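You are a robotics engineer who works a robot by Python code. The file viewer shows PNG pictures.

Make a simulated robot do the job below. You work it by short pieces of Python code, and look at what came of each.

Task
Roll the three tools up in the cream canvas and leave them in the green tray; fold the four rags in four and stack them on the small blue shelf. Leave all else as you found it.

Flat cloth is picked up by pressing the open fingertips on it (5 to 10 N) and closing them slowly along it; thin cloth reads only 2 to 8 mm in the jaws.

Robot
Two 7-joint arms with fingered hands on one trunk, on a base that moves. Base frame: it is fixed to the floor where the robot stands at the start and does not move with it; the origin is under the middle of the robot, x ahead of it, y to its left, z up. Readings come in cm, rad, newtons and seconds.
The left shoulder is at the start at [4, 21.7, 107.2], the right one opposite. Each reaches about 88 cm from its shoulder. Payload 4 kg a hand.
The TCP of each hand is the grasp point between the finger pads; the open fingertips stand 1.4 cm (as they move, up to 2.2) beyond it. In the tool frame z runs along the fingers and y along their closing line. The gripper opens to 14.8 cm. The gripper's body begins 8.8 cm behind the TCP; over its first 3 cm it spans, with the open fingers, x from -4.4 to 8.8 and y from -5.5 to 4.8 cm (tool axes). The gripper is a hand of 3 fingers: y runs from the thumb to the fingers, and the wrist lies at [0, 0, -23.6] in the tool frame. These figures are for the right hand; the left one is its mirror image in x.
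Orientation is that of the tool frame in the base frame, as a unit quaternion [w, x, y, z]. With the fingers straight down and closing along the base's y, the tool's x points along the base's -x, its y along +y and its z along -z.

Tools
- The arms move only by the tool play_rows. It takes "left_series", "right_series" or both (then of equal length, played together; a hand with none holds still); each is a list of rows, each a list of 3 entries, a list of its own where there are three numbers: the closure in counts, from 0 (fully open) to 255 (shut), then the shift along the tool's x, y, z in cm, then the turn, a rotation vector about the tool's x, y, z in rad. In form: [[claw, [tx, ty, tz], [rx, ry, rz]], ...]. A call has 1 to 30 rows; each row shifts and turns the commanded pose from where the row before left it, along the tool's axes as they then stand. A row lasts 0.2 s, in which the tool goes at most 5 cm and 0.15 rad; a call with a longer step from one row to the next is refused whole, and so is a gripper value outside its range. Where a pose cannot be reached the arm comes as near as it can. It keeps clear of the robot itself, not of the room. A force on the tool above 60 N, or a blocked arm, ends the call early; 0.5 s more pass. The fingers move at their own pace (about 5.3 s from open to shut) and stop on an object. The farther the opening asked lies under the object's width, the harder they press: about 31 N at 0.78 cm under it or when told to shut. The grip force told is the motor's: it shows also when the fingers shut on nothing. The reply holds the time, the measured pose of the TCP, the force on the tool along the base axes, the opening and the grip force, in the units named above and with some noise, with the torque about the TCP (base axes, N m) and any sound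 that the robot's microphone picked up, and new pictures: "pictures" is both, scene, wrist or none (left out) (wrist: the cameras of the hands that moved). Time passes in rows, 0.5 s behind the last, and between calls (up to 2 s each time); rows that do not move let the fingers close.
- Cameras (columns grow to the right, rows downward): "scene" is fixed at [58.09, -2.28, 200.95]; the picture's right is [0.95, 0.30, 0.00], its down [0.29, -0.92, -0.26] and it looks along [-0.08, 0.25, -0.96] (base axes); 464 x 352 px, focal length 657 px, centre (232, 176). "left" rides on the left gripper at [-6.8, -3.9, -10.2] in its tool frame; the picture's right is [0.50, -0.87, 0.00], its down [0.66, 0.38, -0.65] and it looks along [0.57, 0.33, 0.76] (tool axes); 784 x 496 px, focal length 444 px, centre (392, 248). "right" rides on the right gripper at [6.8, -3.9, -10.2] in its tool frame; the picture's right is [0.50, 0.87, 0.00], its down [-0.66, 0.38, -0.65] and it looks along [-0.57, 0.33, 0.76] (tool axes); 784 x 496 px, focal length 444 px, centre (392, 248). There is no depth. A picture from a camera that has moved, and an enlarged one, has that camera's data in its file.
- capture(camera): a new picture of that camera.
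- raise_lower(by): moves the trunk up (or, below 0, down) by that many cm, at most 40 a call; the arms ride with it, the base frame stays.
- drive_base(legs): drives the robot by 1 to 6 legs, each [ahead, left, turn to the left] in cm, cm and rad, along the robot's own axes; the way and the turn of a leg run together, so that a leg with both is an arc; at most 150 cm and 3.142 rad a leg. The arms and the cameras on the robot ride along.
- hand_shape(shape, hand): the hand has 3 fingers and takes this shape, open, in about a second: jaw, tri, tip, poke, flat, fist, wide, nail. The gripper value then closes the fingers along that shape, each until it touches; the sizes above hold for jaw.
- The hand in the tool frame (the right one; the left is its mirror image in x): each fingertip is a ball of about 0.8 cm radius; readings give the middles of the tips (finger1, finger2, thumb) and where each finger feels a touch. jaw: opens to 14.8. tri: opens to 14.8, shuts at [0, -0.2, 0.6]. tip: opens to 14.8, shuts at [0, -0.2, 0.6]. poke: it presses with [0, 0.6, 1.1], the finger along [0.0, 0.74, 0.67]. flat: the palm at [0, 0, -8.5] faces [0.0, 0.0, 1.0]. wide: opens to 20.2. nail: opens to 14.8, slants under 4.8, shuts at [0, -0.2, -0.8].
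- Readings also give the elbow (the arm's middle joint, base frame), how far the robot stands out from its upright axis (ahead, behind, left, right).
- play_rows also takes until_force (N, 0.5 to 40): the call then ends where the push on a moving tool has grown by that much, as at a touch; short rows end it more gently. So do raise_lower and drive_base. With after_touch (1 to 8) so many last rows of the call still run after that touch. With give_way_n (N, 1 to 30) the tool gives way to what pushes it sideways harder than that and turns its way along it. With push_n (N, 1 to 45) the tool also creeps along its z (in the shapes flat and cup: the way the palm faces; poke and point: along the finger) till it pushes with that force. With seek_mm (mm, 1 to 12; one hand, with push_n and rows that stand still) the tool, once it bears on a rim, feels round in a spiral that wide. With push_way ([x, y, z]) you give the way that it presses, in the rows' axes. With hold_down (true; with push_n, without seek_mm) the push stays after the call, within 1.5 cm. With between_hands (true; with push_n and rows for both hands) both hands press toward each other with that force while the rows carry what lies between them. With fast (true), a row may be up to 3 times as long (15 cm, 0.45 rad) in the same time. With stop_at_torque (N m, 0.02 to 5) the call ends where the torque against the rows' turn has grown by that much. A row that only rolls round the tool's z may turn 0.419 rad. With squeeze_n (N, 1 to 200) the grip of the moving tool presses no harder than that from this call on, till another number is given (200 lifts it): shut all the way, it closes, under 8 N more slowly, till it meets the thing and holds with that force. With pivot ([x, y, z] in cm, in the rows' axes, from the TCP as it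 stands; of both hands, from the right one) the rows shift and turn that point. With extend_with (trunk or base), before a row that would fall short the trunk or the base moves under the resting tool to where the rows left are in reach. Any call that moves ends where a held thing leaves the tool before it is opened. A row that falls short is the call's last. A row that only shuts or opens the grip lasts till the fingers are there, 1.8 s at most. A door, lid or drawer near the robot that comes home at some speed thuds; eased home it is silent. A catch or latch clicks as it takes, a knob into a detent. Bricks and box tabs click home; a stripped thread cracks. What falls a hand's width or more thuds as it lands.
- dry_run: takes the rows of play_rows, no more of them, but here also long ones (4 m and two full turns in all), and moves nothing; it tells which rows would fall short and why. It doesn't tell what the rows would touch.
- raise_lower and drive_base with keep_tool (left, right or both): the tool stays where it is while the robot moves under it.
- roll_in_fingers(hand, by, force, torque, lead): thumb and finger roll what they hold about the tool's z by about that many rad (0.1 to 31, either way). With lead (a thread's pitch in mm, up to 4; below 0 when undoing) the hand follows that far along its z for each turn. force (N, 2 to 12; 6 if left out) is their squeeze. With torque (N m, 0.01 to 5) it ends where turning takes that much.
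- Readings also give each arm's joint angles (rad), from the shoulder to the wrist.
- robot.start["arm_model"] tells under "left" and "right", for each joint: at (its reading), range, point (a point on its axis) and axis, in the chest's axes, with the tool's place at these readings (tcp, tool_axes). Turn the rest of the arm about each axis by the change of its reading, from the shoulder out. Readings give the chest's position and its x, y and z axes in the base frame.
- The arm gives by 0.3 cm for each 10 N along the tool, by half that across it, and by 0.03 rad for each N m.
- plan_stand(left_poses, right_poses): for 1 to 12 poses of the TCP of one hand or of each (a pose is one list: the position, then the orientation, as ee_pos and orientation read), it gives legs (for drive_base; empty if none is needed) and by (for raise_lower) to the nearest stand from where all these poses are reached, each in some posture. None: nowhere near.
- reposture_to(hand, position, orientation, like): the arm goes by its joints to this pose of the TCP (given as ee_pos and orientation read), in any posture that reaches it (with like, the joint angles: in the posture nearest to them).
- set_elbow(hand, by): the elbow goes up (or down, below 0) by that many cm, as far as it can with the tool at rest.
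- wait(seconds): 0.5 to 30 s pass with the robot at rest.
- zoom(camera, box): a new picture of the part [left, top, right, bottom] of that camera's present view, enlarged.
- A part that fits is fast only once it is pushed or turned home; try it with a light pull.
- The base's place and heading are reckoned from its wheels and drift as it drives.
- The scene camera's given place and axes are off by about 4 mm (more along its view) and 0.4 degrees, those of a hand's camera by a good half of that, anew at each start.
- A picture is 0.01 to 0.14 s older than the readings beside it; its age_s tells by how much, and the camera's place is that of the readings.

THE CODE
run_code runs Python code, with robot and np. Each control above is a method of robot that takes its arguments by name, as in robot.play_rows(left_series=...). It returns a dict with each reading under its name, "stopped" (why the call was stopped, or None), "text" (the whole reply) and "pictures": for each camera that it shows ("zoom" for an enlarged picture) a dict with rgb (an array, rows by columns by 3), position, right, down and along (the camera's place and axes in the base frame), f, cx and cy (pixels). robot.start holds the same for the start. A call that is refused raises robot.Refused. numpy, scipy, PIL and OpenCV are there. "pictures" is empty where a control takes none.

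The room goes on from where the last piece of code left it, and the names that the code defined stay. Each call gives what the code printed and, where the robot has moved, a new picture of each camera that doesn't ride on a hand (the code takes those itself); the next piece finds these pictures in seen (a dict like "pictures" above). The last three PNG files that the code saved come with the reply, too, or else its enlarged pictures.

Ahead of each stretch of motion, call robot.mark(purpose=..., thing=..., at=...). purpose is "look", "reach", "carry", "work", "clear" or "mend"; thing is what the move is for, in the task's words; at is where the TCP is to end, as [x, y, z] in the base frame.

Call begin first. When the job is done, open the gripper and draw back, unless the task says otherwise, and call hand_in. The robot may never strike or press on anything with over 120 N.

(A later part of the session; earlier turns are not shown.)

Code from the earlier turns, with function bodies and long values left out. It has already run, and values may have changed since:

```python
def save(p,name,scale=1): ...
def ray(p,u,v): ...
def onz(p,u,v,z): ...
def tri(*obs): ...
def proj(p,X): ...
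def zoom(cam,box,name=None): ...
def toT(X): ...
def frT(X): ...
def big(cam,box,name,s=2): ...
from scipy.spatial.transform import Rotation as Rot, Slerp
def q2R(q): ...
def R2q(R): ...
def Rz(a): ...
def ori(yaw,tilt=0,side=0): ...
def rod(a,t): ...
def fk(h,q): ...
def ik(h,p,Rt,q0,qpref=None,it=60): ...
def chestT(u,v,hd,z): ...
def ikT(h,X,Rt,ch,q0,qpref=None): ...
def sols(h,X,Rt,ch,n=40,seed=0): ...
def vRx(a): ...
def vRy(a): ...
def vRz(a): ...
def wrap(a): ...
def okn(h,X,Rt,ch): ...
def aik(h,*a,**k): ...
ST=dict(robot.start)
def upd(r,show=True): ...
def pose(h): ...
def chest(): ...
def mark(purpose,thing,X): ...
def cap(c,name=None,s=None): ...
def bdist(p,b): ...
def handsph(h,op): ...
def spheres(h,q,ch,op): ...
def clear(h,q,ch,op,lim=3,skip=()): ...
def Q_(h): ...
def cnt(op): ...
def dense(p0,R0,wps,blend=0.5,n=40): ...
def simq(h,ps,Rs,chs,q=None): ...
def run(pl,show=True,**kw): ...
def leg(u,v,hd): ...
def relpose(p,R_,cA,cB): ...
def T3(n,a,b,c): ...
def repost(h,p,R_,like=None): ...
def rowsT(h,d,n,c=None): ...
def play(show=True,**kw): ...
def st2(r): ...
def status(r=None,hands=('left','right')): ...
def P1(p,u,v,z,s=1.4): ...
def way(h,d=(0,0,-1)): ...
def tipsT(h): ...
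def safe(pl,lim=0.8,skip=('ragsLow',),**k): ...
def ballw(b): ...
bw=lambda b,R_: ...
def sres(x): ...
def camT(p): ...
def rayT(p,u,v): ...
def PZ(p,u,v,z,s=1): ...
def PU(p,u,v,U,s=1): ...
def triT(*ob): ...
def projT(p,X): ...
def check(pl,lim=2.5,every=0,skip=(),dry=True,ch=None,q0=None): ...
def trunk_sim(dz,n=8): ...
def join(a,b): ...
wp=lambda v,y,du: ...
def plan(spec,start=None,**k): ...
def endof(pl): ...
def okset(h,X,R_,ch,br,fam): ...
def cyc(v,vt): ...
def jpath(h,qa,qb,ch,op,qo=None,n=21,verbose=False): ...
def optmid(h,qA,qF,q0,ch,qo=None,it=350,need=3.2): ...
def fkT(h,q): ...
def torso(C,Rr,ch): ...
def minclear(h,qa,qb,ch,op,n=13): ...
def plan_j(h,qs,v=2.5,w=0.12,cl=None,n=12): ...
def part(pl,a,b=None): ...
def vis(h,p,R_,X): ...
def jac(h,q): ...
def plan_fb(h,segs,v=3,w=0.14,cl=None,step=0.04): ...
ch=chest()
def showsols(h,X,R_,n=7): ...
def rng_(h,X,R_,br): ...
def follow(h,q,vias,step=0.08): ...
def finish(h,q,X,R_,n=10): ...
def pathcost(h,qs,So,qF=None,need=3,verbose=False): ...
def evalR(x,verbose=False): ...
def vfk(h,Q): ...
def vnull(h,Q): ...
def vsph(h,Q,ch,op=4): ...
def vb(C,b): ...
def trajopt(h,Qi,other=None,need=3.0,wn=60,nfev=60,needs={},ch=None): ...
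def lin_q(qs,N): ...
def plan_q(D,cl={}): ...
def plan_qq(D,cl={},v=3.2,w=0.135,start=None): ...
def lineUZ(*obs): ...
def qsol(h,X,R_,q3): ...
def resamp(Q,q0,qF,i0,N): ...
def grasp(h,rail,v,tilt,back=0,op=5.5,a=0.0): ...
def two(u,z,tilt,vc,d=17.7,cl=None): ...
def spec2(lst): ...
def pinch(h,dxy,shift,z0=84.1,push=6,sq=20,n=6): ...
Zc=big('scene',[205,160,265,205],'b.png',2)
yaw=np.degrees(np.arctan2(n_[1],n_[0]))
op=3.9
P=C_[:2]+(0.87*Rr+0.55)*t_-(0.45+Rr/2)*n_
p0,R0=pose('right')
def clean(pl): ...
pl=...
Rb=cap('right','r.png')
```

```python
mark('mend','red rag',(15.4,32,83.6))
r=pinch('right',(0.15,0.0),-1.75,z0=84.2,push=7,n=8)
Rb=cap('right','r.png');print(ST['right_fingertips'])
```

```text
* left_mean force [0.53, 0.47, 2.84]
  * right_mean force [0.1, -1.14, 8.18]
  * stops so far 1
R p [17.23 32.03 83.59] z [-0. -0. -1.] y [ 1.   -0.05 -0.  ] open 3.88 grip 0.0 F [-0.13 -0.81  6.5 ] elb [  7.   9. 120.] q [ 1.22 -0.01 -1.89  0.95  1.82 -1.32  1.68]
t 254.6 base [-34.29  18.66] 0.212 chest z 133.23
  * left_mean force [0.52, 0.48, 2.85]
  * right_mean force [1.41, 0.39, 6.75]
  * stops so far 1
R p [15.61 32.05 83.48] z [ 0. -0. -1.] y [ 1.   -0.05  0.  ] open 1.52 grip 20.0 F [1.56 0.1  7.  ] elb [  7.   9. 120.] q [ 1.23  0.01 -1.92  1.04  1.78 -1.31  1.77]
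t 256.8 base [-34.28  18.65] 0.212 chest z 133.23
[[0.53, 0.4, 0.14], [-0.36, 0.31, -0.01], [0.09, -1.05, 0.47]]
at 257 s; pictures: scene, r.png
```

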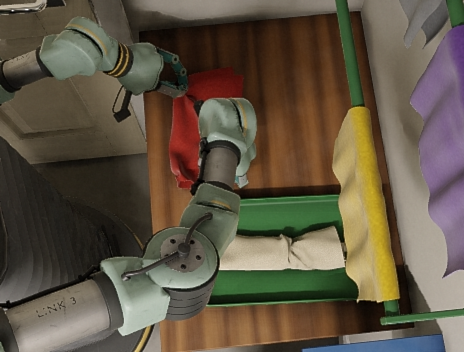

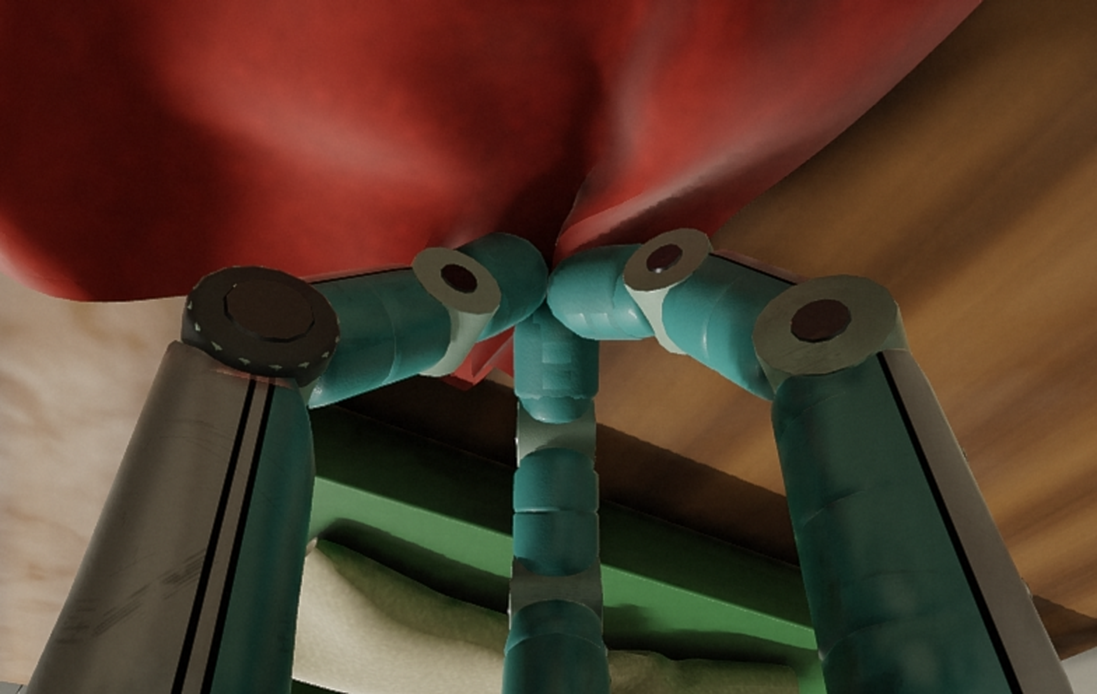

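```python
Zb3=big('scene',[150,45,290,205],'b.png',2)
mark('mend','red rag',(14.5,31.5,87))
r=play(right_series=rowsT('right',(0,0,1.2),2)+rowsT('right',(-1.0,-0.5,2.4),3),show=False);status(r,('right',));print(ST['right_fingertips'])
Rb=cap('right','r.png');Zb2=big('scene',[150,45,290,205],'a.png',2)
```

```text
* stops so far 1
R p [14.43 31.48 86.72] z [-0. -0. -1.] y [ 1.   -0.05 -0.  ] open 1.36 grip 19.9 F [-0.04 -0.09  0.5 ] elb [  8.   7. 122.] q [ 1.3   0.06 -1.92  1.22  1.8  -1.35  1.89]
t 258.4 base [-34.29  18.66] 0.212 chest z 133.23
[[0.57, 0.44, 0.23], [-0.38, 0.3, 0.05], [0.09, -1.05, 0.47]]
at 259 s; pictures: scene, b.png, r.png, a.png
```

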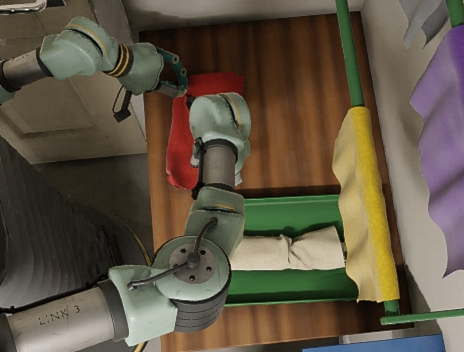

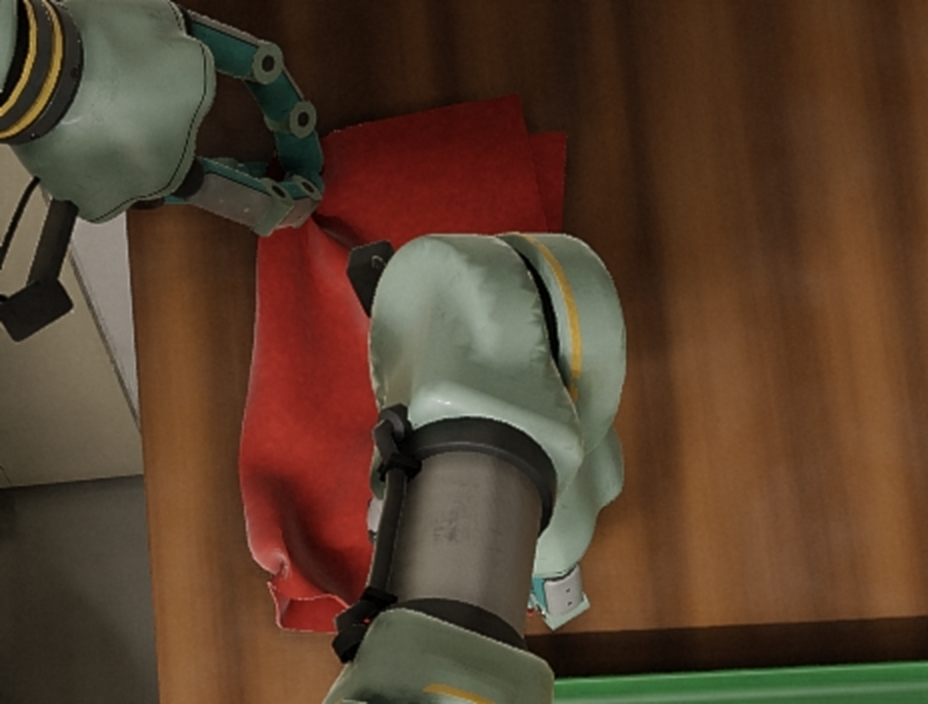

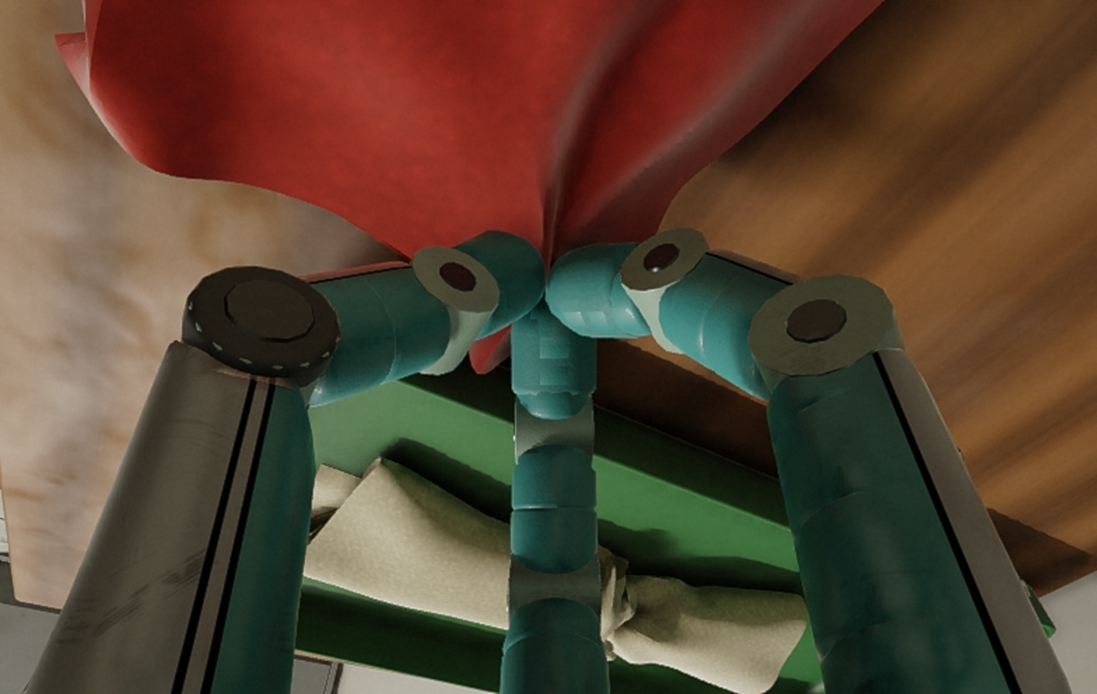

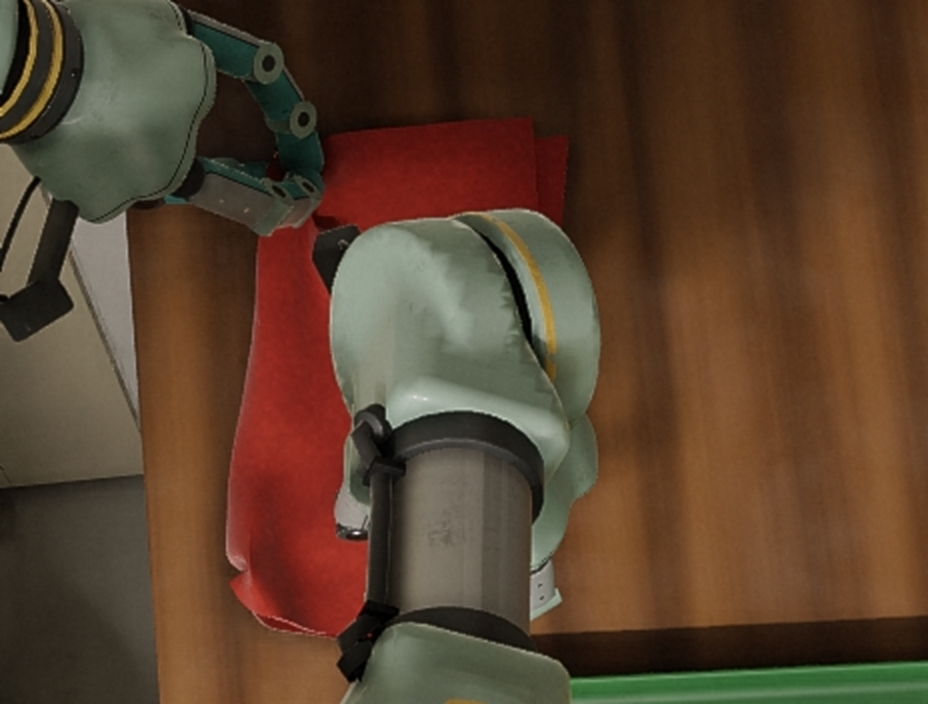

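```python
p0,R0=pose('right');R1=ori(-12,0)
mark('mend','red rag',(12.2,31,84.6))
pl=plan({'right':[(np.array([9.5,31,87.3]),R1),(np.array([10.3,30.9,85.6]),R1),(np.array([12.2,30.9,84.6]),R1)]},v=1.2)
r=run(pl,show=False);status(r,('right',))
Rb=cap('right','r.png');Zb2=big('scene',[150,45,290,205],'a.png',2);print(projT(Rb,(14.9,27.3,82.2))*1.4)
```

```text
* stops so far 1
R p [12.18 30.95 84.66] z [-0.  0. -1.] y [ 0.98 -0.21 -0.  ] open 1.36 grip 19.5 F [-0.66  0.5   1.  ] elb [  8.   6. 121.] q [ 1.27  0.07 -1.96  1.29  1.73 -1.3   2.11]
t 260.7 base [-34.29  18.66] 0.212 chest z 133.23
[602.93 380.43]
at 261 s; pictures: scene, r.png, a.png
```

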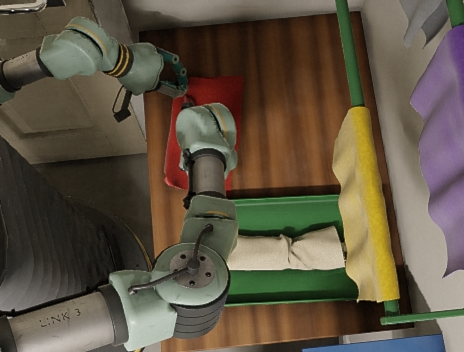

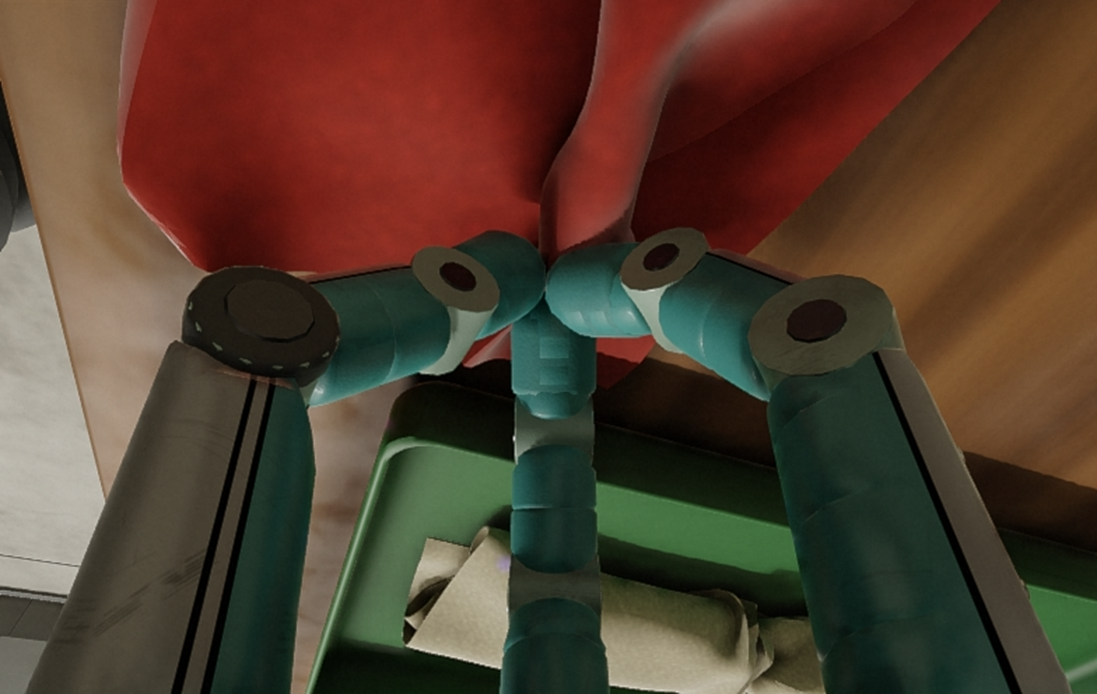

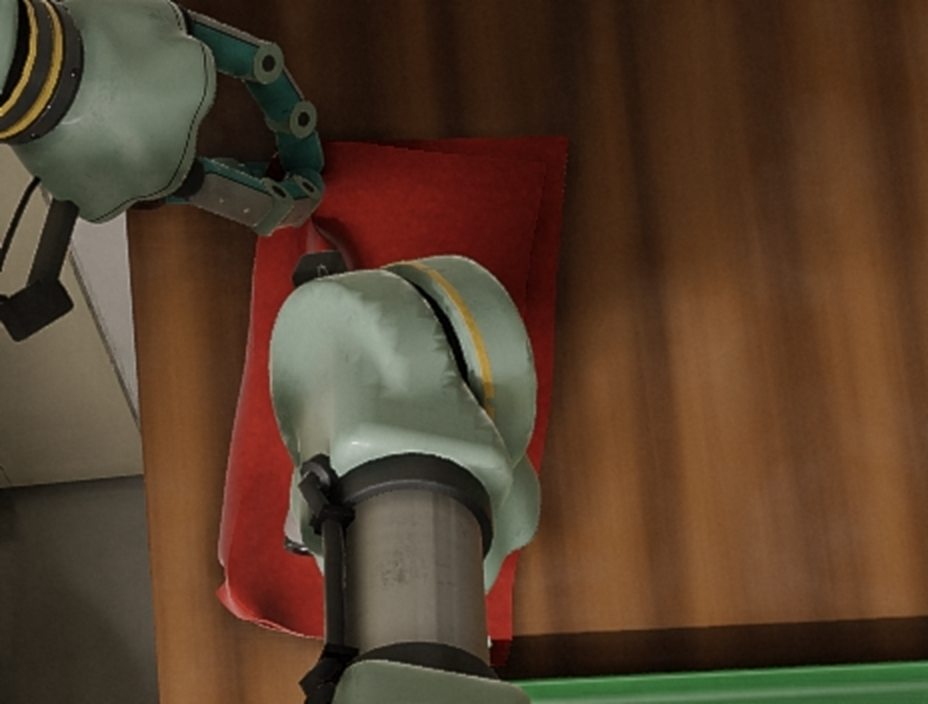

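```python
mark('clear','red rag',(14.5,30.5,86.5))
n=8;cs=np.linspace(255,cnt(4.2),n+1)[1:]
rows=[[255,[0,0.15,0.35],[0,0,0]]]*2+[[int(round(c)),[0,2.0/n,0],[0,0,0]] for c in cs]+[[cnt(4.2),[0,0.2,0],[0,0,0]]]*2
r=play(right_series=rows,show=False);status(r,('right',))
Rb=cap('right','r.png');Zb2=big('scene',[150,45,290,205],'a.png',2)
```

```text
* right_touch [None, [-4.75, 2.41, -0.49], None]
  * stops so far 1
R p [14.8  30.46 83.97] z [ 0.  0. -1.] y [ 0.98 -0.21  0.  ] open 4.28 grip 0.1 F [-1.05  2.4   2.3 ] elb [  8.   6. 121.] q [ 1.25  0.07 -1.93  1.17  1.76 -1.3   1.99]
t 263.8 base [-34.29  18.66] 0.212 chest z 133.23
at 264 s; pictures: scene, r.png, a.png
```

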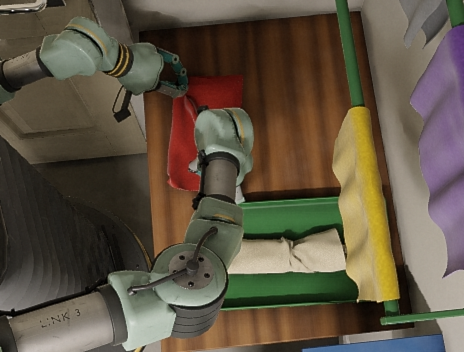

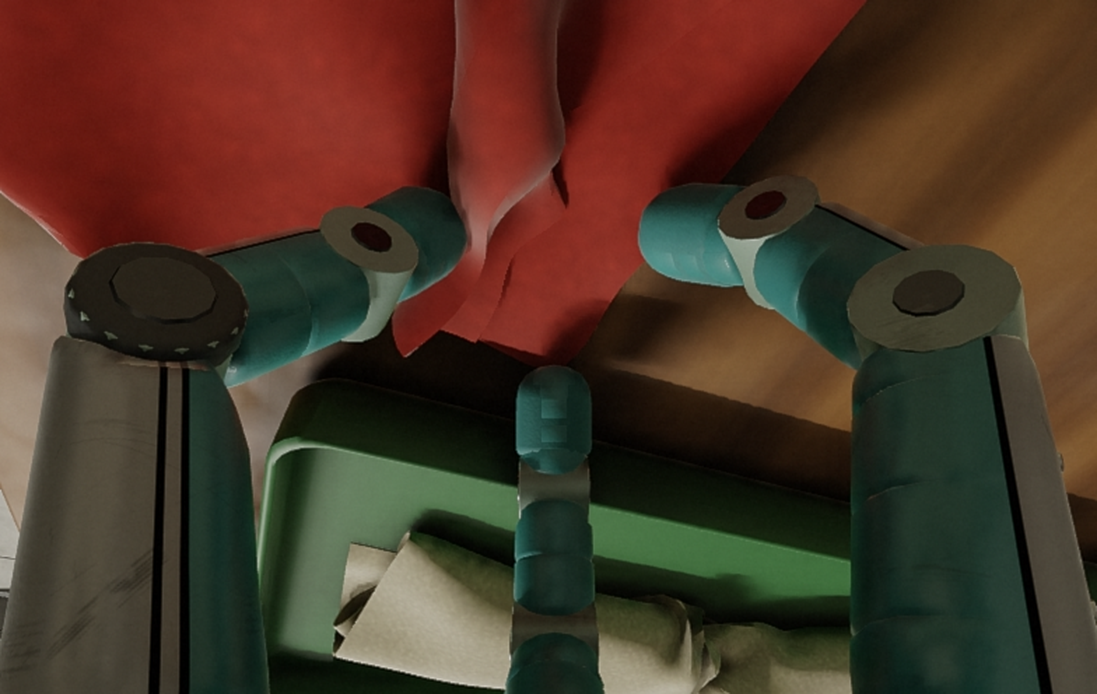

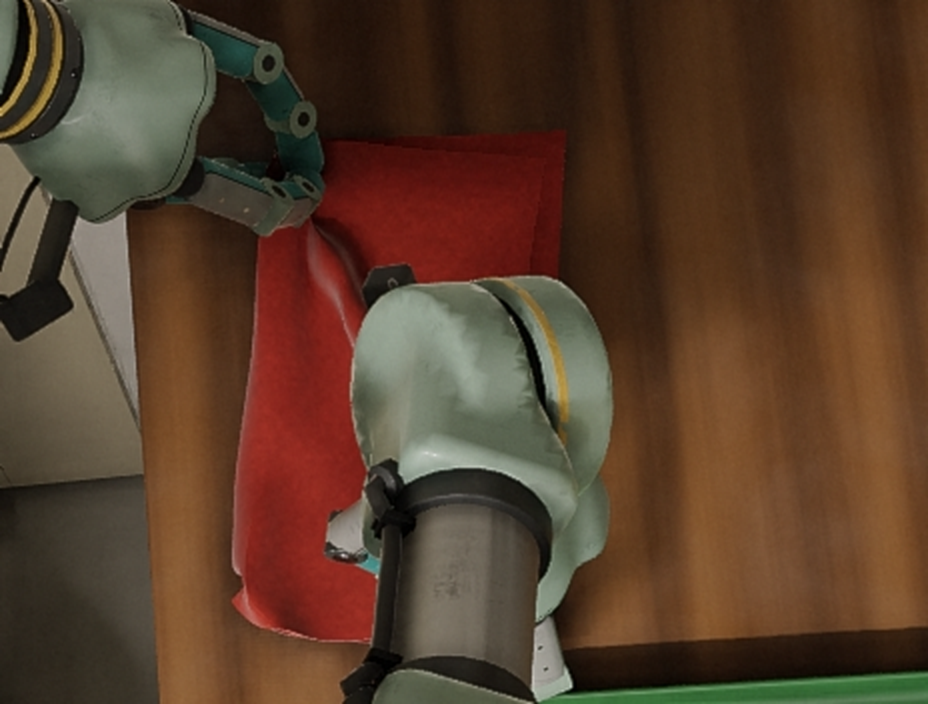

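```python
mark('mend','red rag',(20,32,84))
p0,R0=pose('right')
pl=plan({'right':[(p0+[0.3,1.3,0.05],R0),(p0+[5.5,1.2,0.05],R0)]},v=0.8,blend=0.3)
r=run(pl,show=False);status(r,('right',))
Rb=cap('right','r.png');Zb2=big('scene',[150,45,290,205],'a.png',2)
```

```text
* stops so far 1
R p [20.35 31.57 83.96] z [-0.    0.01 -1.  ] y [ 0.98 -0.21 -0.  ] open 4.22 grip 0.0 F [-1.37  0.36  1.  ] elb [  6.  10. 120.] q [ 1.21 -0.04 -1.83  0.79  1.85 -1.34  1.7 ]
t 266.4 base [-34.29  18.66] 0.212 chest z 133.23
at 267 s; pictures: scene, r.png, a.png
```

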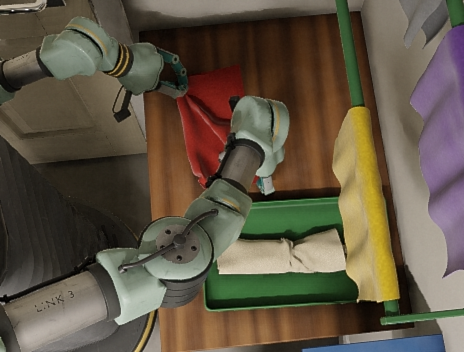

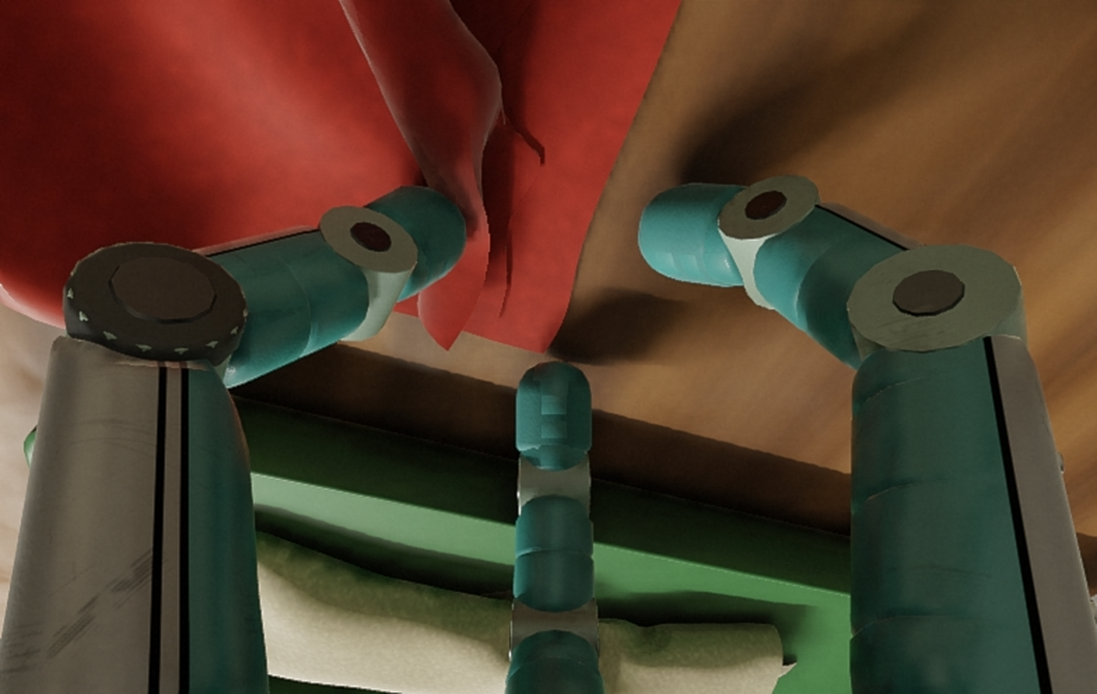

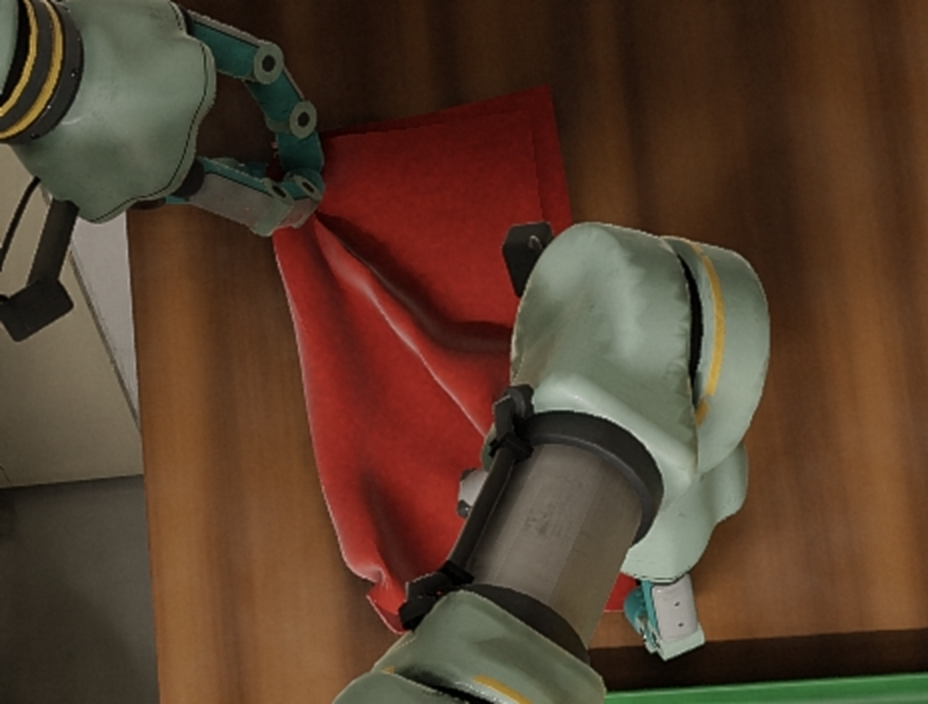

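```python
def sols2(h,X,R_,ch_,tag=''):
    Q,E=aik(h,X,R_,ch_,q3=np.linspace(-2.5,2.5,51),mar=0.05)
    g=(Q[:,0]<2.6)&(Q[:,1]<1.7)&(Q[:,5]<0)
    if h=='left': g&=E[:,1]<52
    Q=Q[g];E=E[g]
    if not len(Q): print('  ',tag,h,'none');return
    print('  ',tag,h,len(Q),Q[0].round(1),E[0].round(0),'..',Q[-1].round(1),E[-1].round(0))
print('mid pinch')
sols2('left',(14,45.2,83.7),ori(-90,0,-3),ch);sols2('right',(14,35,83.7),ori(210,0,3),ch);sols2('right',(14,35,83.7),ori(90,0,3),ch)
print('lay phi=90')
for v,z,sd in[(49,99,40),(34,84,30)]:
    sols2('left',(5,v,z),ori(-90,0,sd),ch);sols2('right',(23,v,z),ori(270,0,sd),ch)
print('rail yaw180')
sols2('left',(30.5,23.3,124),ori(180,52),ch);sols2('left',(37,52,142),ori(180,80),ch);sols2('left',(37,24,142),ori(180,75),ch)
for st in [(-34.3,18.7,0.212),(-34.3,18.7,-0.25),(-34.3,8,-0.1),(-33,0,0)]:
    c2=chestT(*st,133.1);print('shelf',st)
    for u,z,tl in [(40,110,45),(27,98,35)]:
        sols2('left',(u,-7,z),ori(-90,tl,-3),c2);sols2('right',(u,-17.5,z),ori(210,tl,3),c2)
```

```text
mid pinch
    left 10 [ 0.6  0.2 -0.5  1.3  1.2 -2.1 -0.6] [-14.  51. 105.] .. [ 0.6 -0.3  0.4  1.3  0.3 -2.2 -1.3] [-12.  35. 106.]
    right 22 [ 1.5 -0.2 -2.5  1.   2.3 -0.8 -2.2] [  6.  15. 127.] .. [ 0.6 -0.3 -0.4  1.   0.7 -2.  -2.3] [ -7.  15. 107.]
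    right 22 [ 1.5 -0.2 -2.5  1.   2.3 -0.8 -0.1] [  6.  15. 127.] .. [ 0.6 -0.3 -0.4  1.   0.7 -2.  -0.2] [ -7.  15. 107.]
lay phi=90
    left 2 [ 1.8  0.1 -2.5  1.9  2.  -1.6  0.4] [ -0.  50. 139.] .. [ 0.3 -0.3 -0.2  1.9  0.1 -2.7 -0.9] [-18.  32. 102.]
    right 20 [ 1.5 -0.1 -2.1  0.7  2.7 -0.7  2.4] [  7.  13. 128.] .. [ 1.  -0.4 -0.2  0.7  1.  -1.6  2.6] [  0.  18. 116.]
    left 16 [ 1.5 -0.2 -2.5  1.4  1.9 -1.4  0.3] [  1.  39. 126.] .. [ 0.3 -0.3 -0.5  1.4  0.3 -2.5 -0.4] [-21.  31. 101.]
    right 27 [ 1.3  0.1 -2.3  0.8  2.7 -0.6  2.2] [  8.   6. 122.] .. [ 0.7 -0.3  0.3  0.8  0.6 -1.7  2.2] [ -4.  15. 109.]
rail yaw180
    left 21 [ 2.3 -0.2 -2.5  1.5  1.4 -0.6 -1.1] [ -6.  37. 155.] .. [ 1.  -0.3 -0.5  1.5  0.6 -2.1 -2. ] [ -3.  34. 117.]
    left 3 [ 1.2  0.1 -0.1  1.5  0.7 -1.5 -2.7] [ -1.  51. 123.] .. [ 1.2 -0.1  0.1  1.5  0.6 -1.6 -2.9] [ -0.  46. 123.]
    left 21 [ 2.4 -0.2 -2.5  1.3  1.2 -0.6 -0.9] [ -8.  37. 158.] .. [ 1.3 -0.3 -0.5  1.3  0.4 -1.7 -2.2] [  1.  36. 127.]
shelf (-34.3, 18.7, 0.212)
    left none
    right 44 [ 2.   1.  -2.5  1.4  1.3 -0.5 -2.5] [ -0. -27. 139.] .. [ 2.   0.2  2.5  1.4 -0.9 -0.7  0.9] [  8.  -4. 145.]
    left none
    right 47 [ 1.8  1.2 -2.5  1.8  0.9 -0.6 -2.1] [ -4. -31. 135.] .. [ 1.8  0.2  2.5  1.8 -0.6 -1.   0.7] [ 10.  -3. 140.]
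shelf (-34.3, 18.7, -0.25)
    left none
    right 34 [ 1.7  0.2 -2.5  0.8  2.5 -0.4  2.8] [ -3. -18. 137.] .. [ 1.7 -0.2  2.5  0.8 -1.4 -0.7  1.7] [  0.  -7. 137.]
    left 16 [ 1.5 -0.3 -2.3  0.8  1.7 -1.1  0.4] [  4.  17. 130.] .. [ 1.  -0.3 -0.8  0.8  0.5 -1.6  0. ] [ -1.  18. 116.]
    right 27 [ 1.7  0.4 -2.5  1.3  1.4 -0.3 -2.5] [ -7. -24. 136.] .. [ 1.7 -0.3  2.5  1.3 -0.9 -0.8  1.1] [  0.  -3. 136.]
shelf (-34.3, 8, -0.1)
    left 19 [ 1.7 -0.3 -2.5  0.6  1.9 -0.9 -0. ] [  4.  12. 135.] .. [ 1.2 -0.3 -0.7  0.6  0.4 -1.4 -0.3] [  2.  12. 124.]
    right 27 [ 1.9  0.3 -2.5  1.2  1.5 -0.4 -2.4] [  1. -26. 141.] .. [ 1.9 -0.3  2.5  1.2 -1.1 -0.6  1.4] [  2.  -7. 141.]
    left 20 [ 1.7 -0.3 -2.5  1.2  1.6 -0.9  0.6] [  4.  13. 135.] .. [ 0.7 -0.3 -0.6  1.2  0.3 -1.8 -0.2] [ -5.  13. 110.]
    right 26 [ 1.8  0.5 -2.5  1.6  0.9 -0.6 -1.8] [ -1. -31. 137.] .. [ 0.6 -0.3  0.4  1.6  0.4 -1.9  2.8] [ -9.  -6. 106.]
shelf (-33, 0, 0)
    left 21 [ 1.8 -0.3 -2.5  0.9  1.7 -0.7  0.2] [  5.  11. 139.] .. [ 1.  -0.3 -0.5  0.9  0.3 -1.6 -0.5] [  1.   9. 118.]
    right 26 [ 1.9  0.3 -2.5  1.4  1.2 -0.6 -1.9] [  5. -31. 143.] .. [ 0.9 -0.3  0.4  1.4  0.2 -1.7  2.8] [ -0. -11. 114.]
    left 21 [ 1.8 -0.2 -2.5  1.4  1.4 -0.8  0.7] [  5.  11. 138.] .. [ 0.6 -0.3 -0.5  1.4  0.3 -1.8 -0.4] [ -8.   9. 107.]
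    right 25 [ 1.8  0.4 -2.5  1.8  0.9 -0.8 -1.5] [  4. -35. 138.] .. [ 0.5 -0.  -0.1  1.8  0.7 -2.  -2.9] [-10. -21. 102.]
at 267 s; pictures: none, as the robot has not moved
```

```python
mark('clear','red rag',(12.5,42,89))
r=play(left_series=[[cnt(2.6),[0,0,-0.15],[0,0,0]]]*3,right_series=rowsT('right',(-0.4,0,2.4),3),show=False)
pL,RL_=pose('left');pR,RR_=pose('right')
pl=plan({'left':[(pL+[-2.0,0,2.4],RL_),(np.array([8,47.5,90.5]),ori(0,25),cnt(8)),(np.array([12.5,42.5,89]),ori(5,0))],
         'right':[(pR+[-1,-1,3.5],ori(5,0)),(np.array([17.5,26,93]),ori(45,0)),(np.array([16,22,94]),ori(90,0))]},v=2.4,w=0.145)
if safe(pl,dry=False): r=run(pl)
Lb=cap('left','l.png');Rb=cap('right','r.png');Zb2=big('scene',[150,45,290,205],'a.png',2)
```

```text
left 14 rows; end q [ 0.52 -0.27  0.08  1.48  0.77 -2.61  0.89] elb [-13.39  36.16 104.21] maxerr 0.01 close: {}
right 14 rows; end q [ 1.33  0.37 -1.72  1.55  1.82 -1.6   0.34] elb [  9.5   -4.24 124.59] maxerr 0.02 close: {'ragsLow': ('wrist', 2.3, 0)}
arm-arm (8.5, 'cam', 'fing', 14)
SAFE
  * stops so far 1
L p [12.55 42.5  89.06] z [ 0. -0. -1.] y [1.   0.09 0.  ] open 8.0 grip 0.0 F [ 0.81  0.63 -0.8 ] elb [-14.  38. 104.] q [ 0.51 -0.21  0.    1.51  0.94 -2.69  1.03]
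R p [15.99 21.88 94.04] z [ 0. -0. -1.] y [-0.  1. -0.] open 4.22 grip 0.1 F [-0.16  0.39  0.5 ] elb [ 10.  -5. 125.] q [ 1.35  0.38 -1.74  1.59  1.82 -1.58  0.36]
t 271.8 base [-34.28  18.65] 0.212 chest z 133.25
at 272 s; pictures: scene, l.png, r.png, a.png
```

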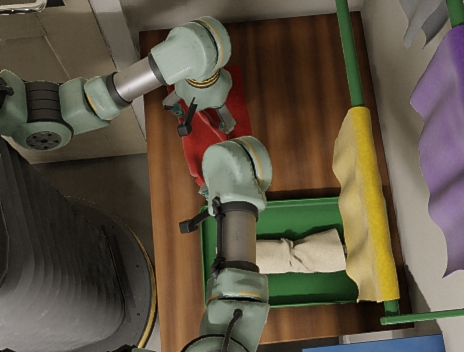

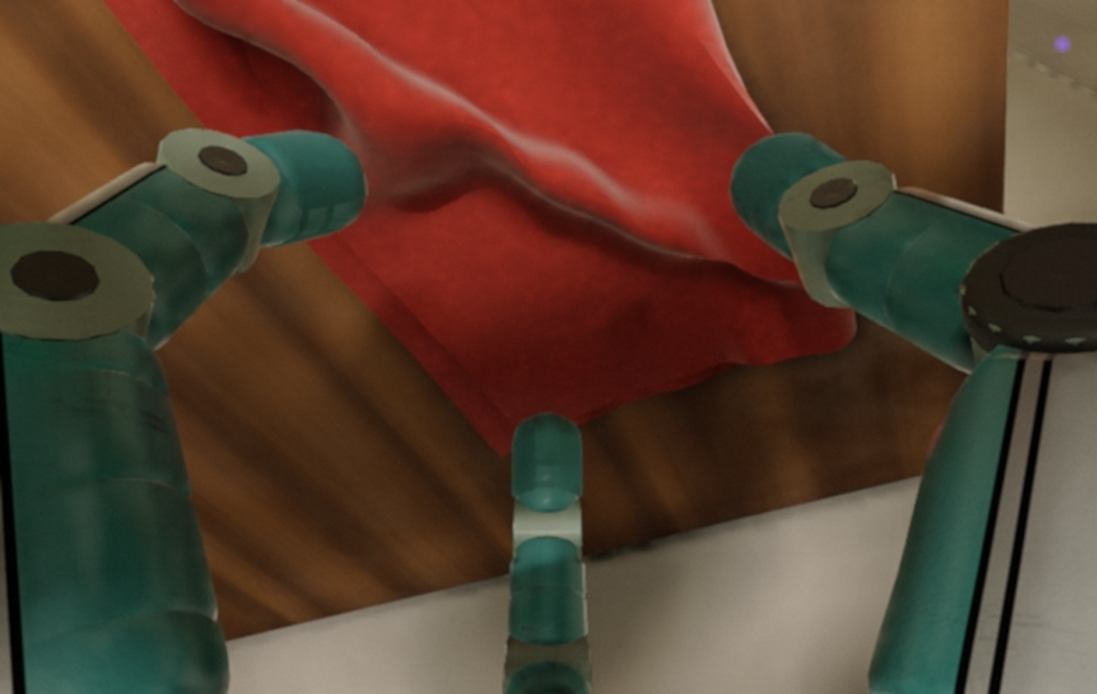

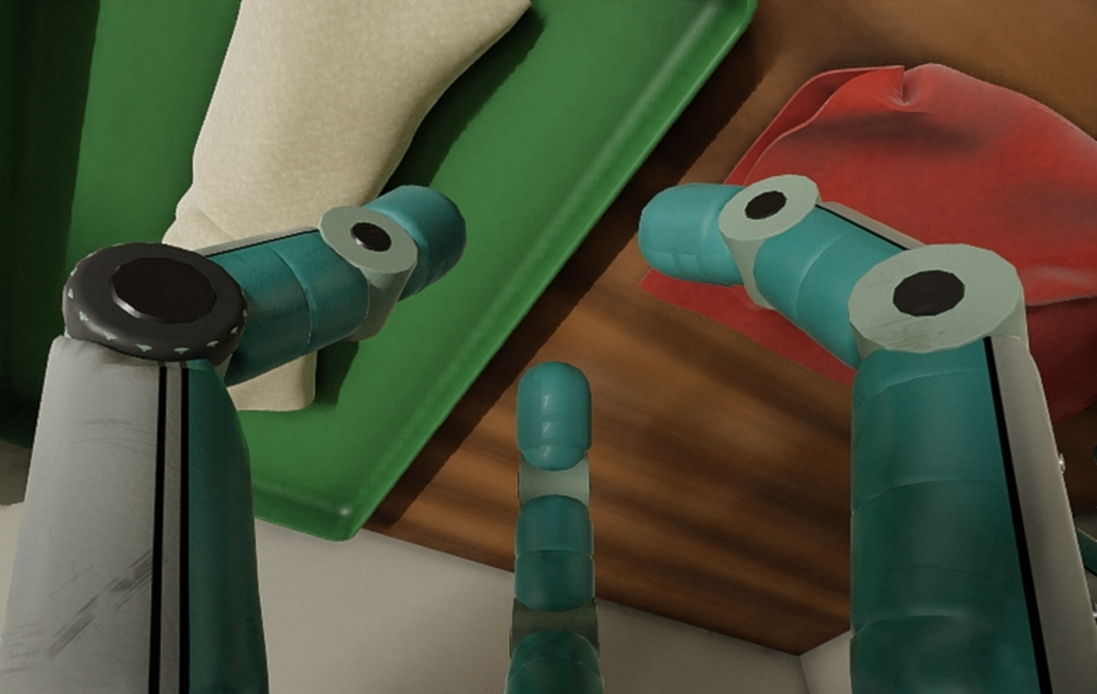

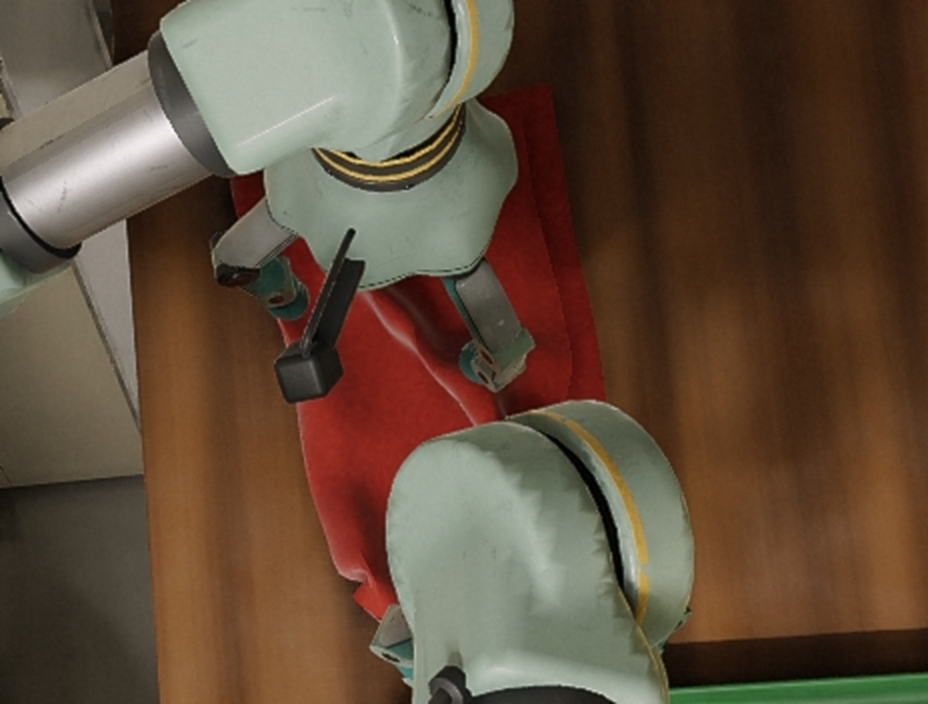

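```python
print('crest',[PZ(Lb,px,py,83.6,1.4)[:2] for px,py in [(300,0),(420,80),(560,150),(700,215),(790,285)]])
print('crest s',[PZ(Zb2,px,py,83.6,2)[:2] for px,py in [(365,297),(410,345),(470,420)]])
print('tri',triT((Lb,565,152,1.4),(Zb2,405,340,2)))
print('Y',[PZ(Lb,px,py,83.2,1.4)[:2] for px,py in [(470,150),(370,190)]])
print('far-left',PZ(Zb2,550,86,82.2,2),PZ(Lb,503,457,82.2,1.4),'far-right',PZ(Rb,640,285,82.2,1.4),'fold R',PZ(Rb,900,68,82.8,1.4),PZ(Zb2,355,597,82.8,2),'fold L',PZ(Lb,853,338,82.6,1.4))
print('fold',[PZ(Zb2,px,py,82.6,2)[:2] for px,py in [(232,185),(298,410),(312,500),(335,567)]],'hem',[PZ(Zb2,px,py,82.2,2)[:2] for px,py in [(575,230),(603,390),(571,390)]])
```

```text
crest [array([15.65, 36.04]), array([14.15, 38.64]), array([11.8 , 41.67]), array([ 9.02, 45.04]), array([ 7.2 , 48.51])]
crest s [array([10.44, 43.63]), array([12.17, 41.23]), array([14.41, 37.58])]
tri (array([11.95, 42.16, 82.22]), [0.16, 0.16])
Y [array([14.05, 40.81]), array([17.17, 40.65])]
far-left [19.52 53.36 82.2 ] [19.85 53.6  82.2 ] far-right [20.66 29.08 82.2 ] fold R [ 8.97 31.08 82.8 ] [ 8.82 30.5  82.8 ] fold L [ 5.51 52.54 82.6 ]
fold [array([ 5.05, 49.87]), array([ 7.09, 39.13]), array([ 7.36, 35.02]), array([ 8.08, 31.95])] hem [array([19.89, 46.37]), array([20.3 , 38.83]), array([18.92, 38.97])]
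at 272 s; pictures: none, as the robot has not moved
```

```python
mark('work','red rag',(12.6,39.9,83.8))
pl=plan({'left':[(np.array([13.1,40.5,86.3]),ori(30,0),cnt(5)),(np.array([13.2,40.3,84.5]),ori(34,0))]},v=1.2,w=0.14)
r=run(pl,show=False)
c=cnt(5);n=7;cs=np.linspace(c,cnt(8),n+1)[1:]
r=play(left_series=[[c,[0,0,0.35],[0,0,0]]]*2+[[c,[0,0,0],[0,0,0]]]*2+[[int(round(k)),[0,-0.75/n,0],[0,0,0]] for k in cs],push_n=3,show=False);status(r,('left',))
Lb=cap('left','l.png');Rb=cap('right','r.png');Zb2=big('scene',[150,45,290,205],'a.png',2)
```

```text
* stops so far 1
L p [12.5  39.81 83.49] z [-0. -0. -1.] y [ 0.83  0.56 -0.  ] open 6.04 grip 6.6 F [ 2.09 -0.45  0.9 ] elb [-15.  38. 103.] q [ 0.46 -0.18 -0.11  1.37  0.76 -2.35  1.4 ]
t 276.3 base [-34.28  18.65] 0.212 chest z 133.25
at 277 s; pictures: scene, l.png, r.png, a.png
```

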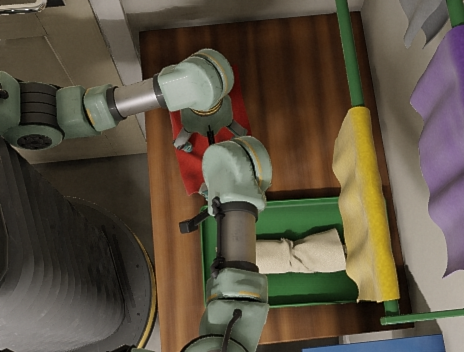

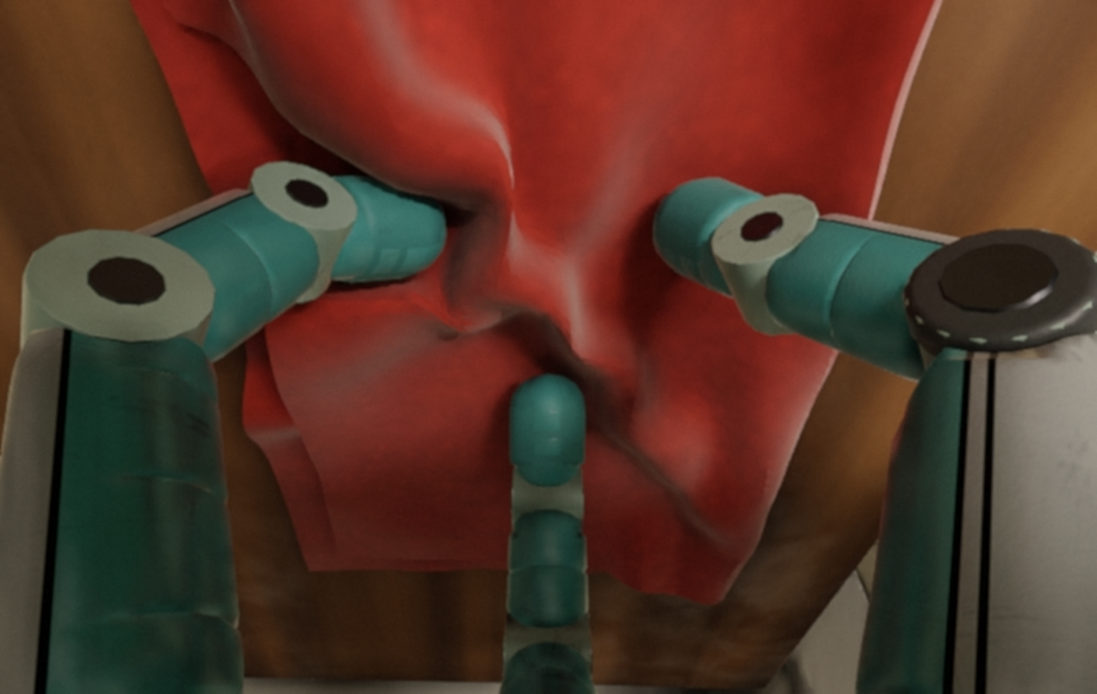

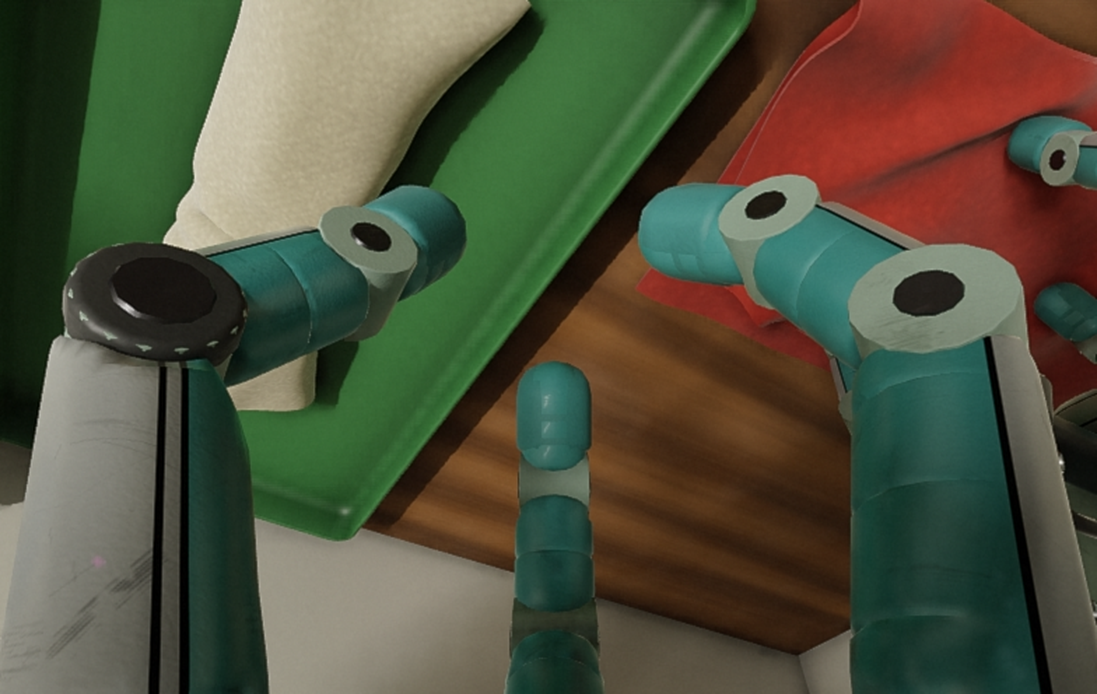

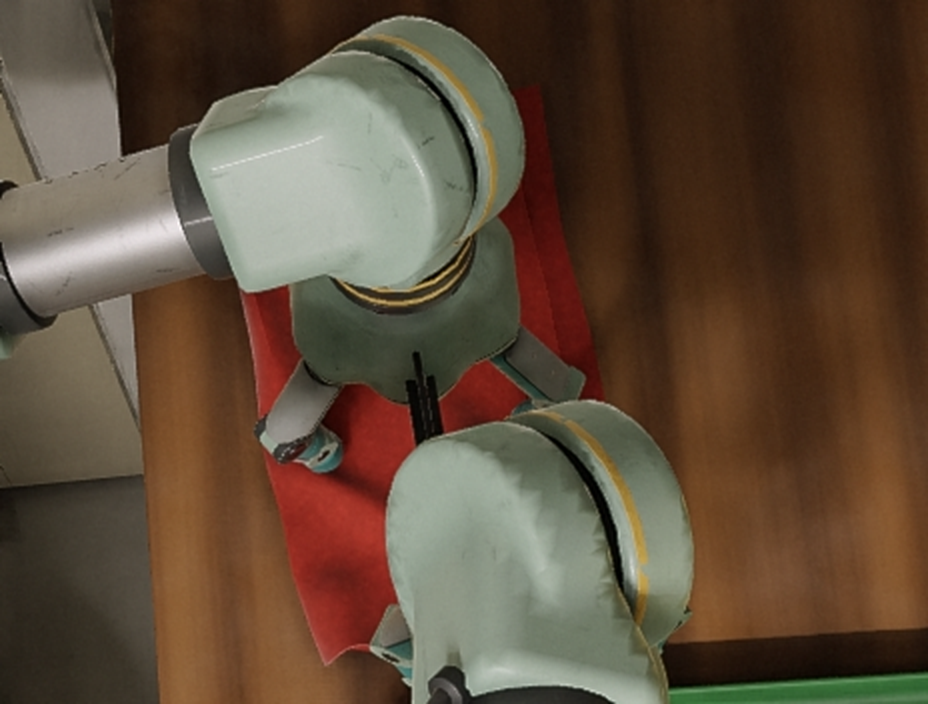

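```python
A1=PZ(Zb2,326,665,82.6,2);A2=PZ(Lb,720,602,82.6,1.4);H1=PZ(Rb,637,287,82.2,1.4);H2=PZ(Zb2,540,85,82.2,2);print(A1,A2,H1,H2)
cen=(A1+A2+H1+H2)[:2]/4;d=(A2-A1+H2-H1)[:2];phi=np.degrees(np.arctan2(-d[0],d[1]));print(cen,phi)
def twist(h,cen,tgt,ang,c,w=0.13):
    p,R_=pose(h);n=int(np.ceil(abs(np.radians(ang))/w))+1;wt=np.ones(n);wt[0]=wt[-1]=.5;ts=np.r_[0,np.cumsum(wt)]/wt.sum();ps=[];Rs=[]
    for t in ts:
        M=Rot.from_rotvec([0,0,np.radians(ang)*t]).as_matrix();cc_=np.r_[cen+(np.array(tgt)-cen)*t,0];ps.append(cc_+M@(p-np.r_[cen,0]));Rs.append(M@R_)
    rows=[[int(c),[float(x) for x in Rs[i].T@(ps[i+1]-ps[i])],[float(x) for x in Rot.from_matrix(Rs[i].T@Rs[i+1]).as_rotvec()]] for i in range(n)]
    return {h:dict(rows=rows,ps=np.array(ps),Rs=np.array(Rs),cs=[c]*(n+1))}
pl=twist('left',cen,(14,40.5),-90-phi,cnt(6.6))
mark('work','red rag',pl['left']['ps'][-1])
if safe(pl,dry=False): r=run(pl,push_n=2.5)
Lb=cap('left','l.png');Rb=cap('right','r.png');Zb2=big('scene',[150,45,290,205],'a.png',2)
```

```text
[ 7.34 27.72 82.6 ] [ 5.39 53.38 82.6 ] [20.79 29.03 82.2 ] [19.08 53.45 82.2 ]
[13.15 40.89] 4.1941066565221305
left 14 rows; end q [ 0.57  0.09 -0.52  1.32  1.15 -2.23  0.01] elb [-14.05  47.58 104.  ] maxerr 0.01 close: {}
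arm-arm (5.6, 'cam', 'fing', 1)
SAFE
  * stops so far 1
L p [12.96 41.24 83.63] z [-0.  0. -1.] y [ 0.49 -0.87 -0.  ] open 8.06 grip 0.0 F [1.02 0.11 2.6 ] elb [-14.  47. 104.] q [ 0.55  0.08 -0.49  1.35  1.15 -2.28  0.02]
R p [15.97 21.89 94.04] z [ 0. -0. -1.] y [-0.  1. -0.] open 4.22 grip 0.2 F [-0.2  0.3  0.7] elb [ 10.  -5. 125.] q [ 1.35  0.38 -1.74  1.59  1.82 -1.58  0.36]
t 281.0 base [-34.28  18.65] 0.212 chest z 133.25
at 281 s; pictures: scene, l.png, r.png, a.png
```

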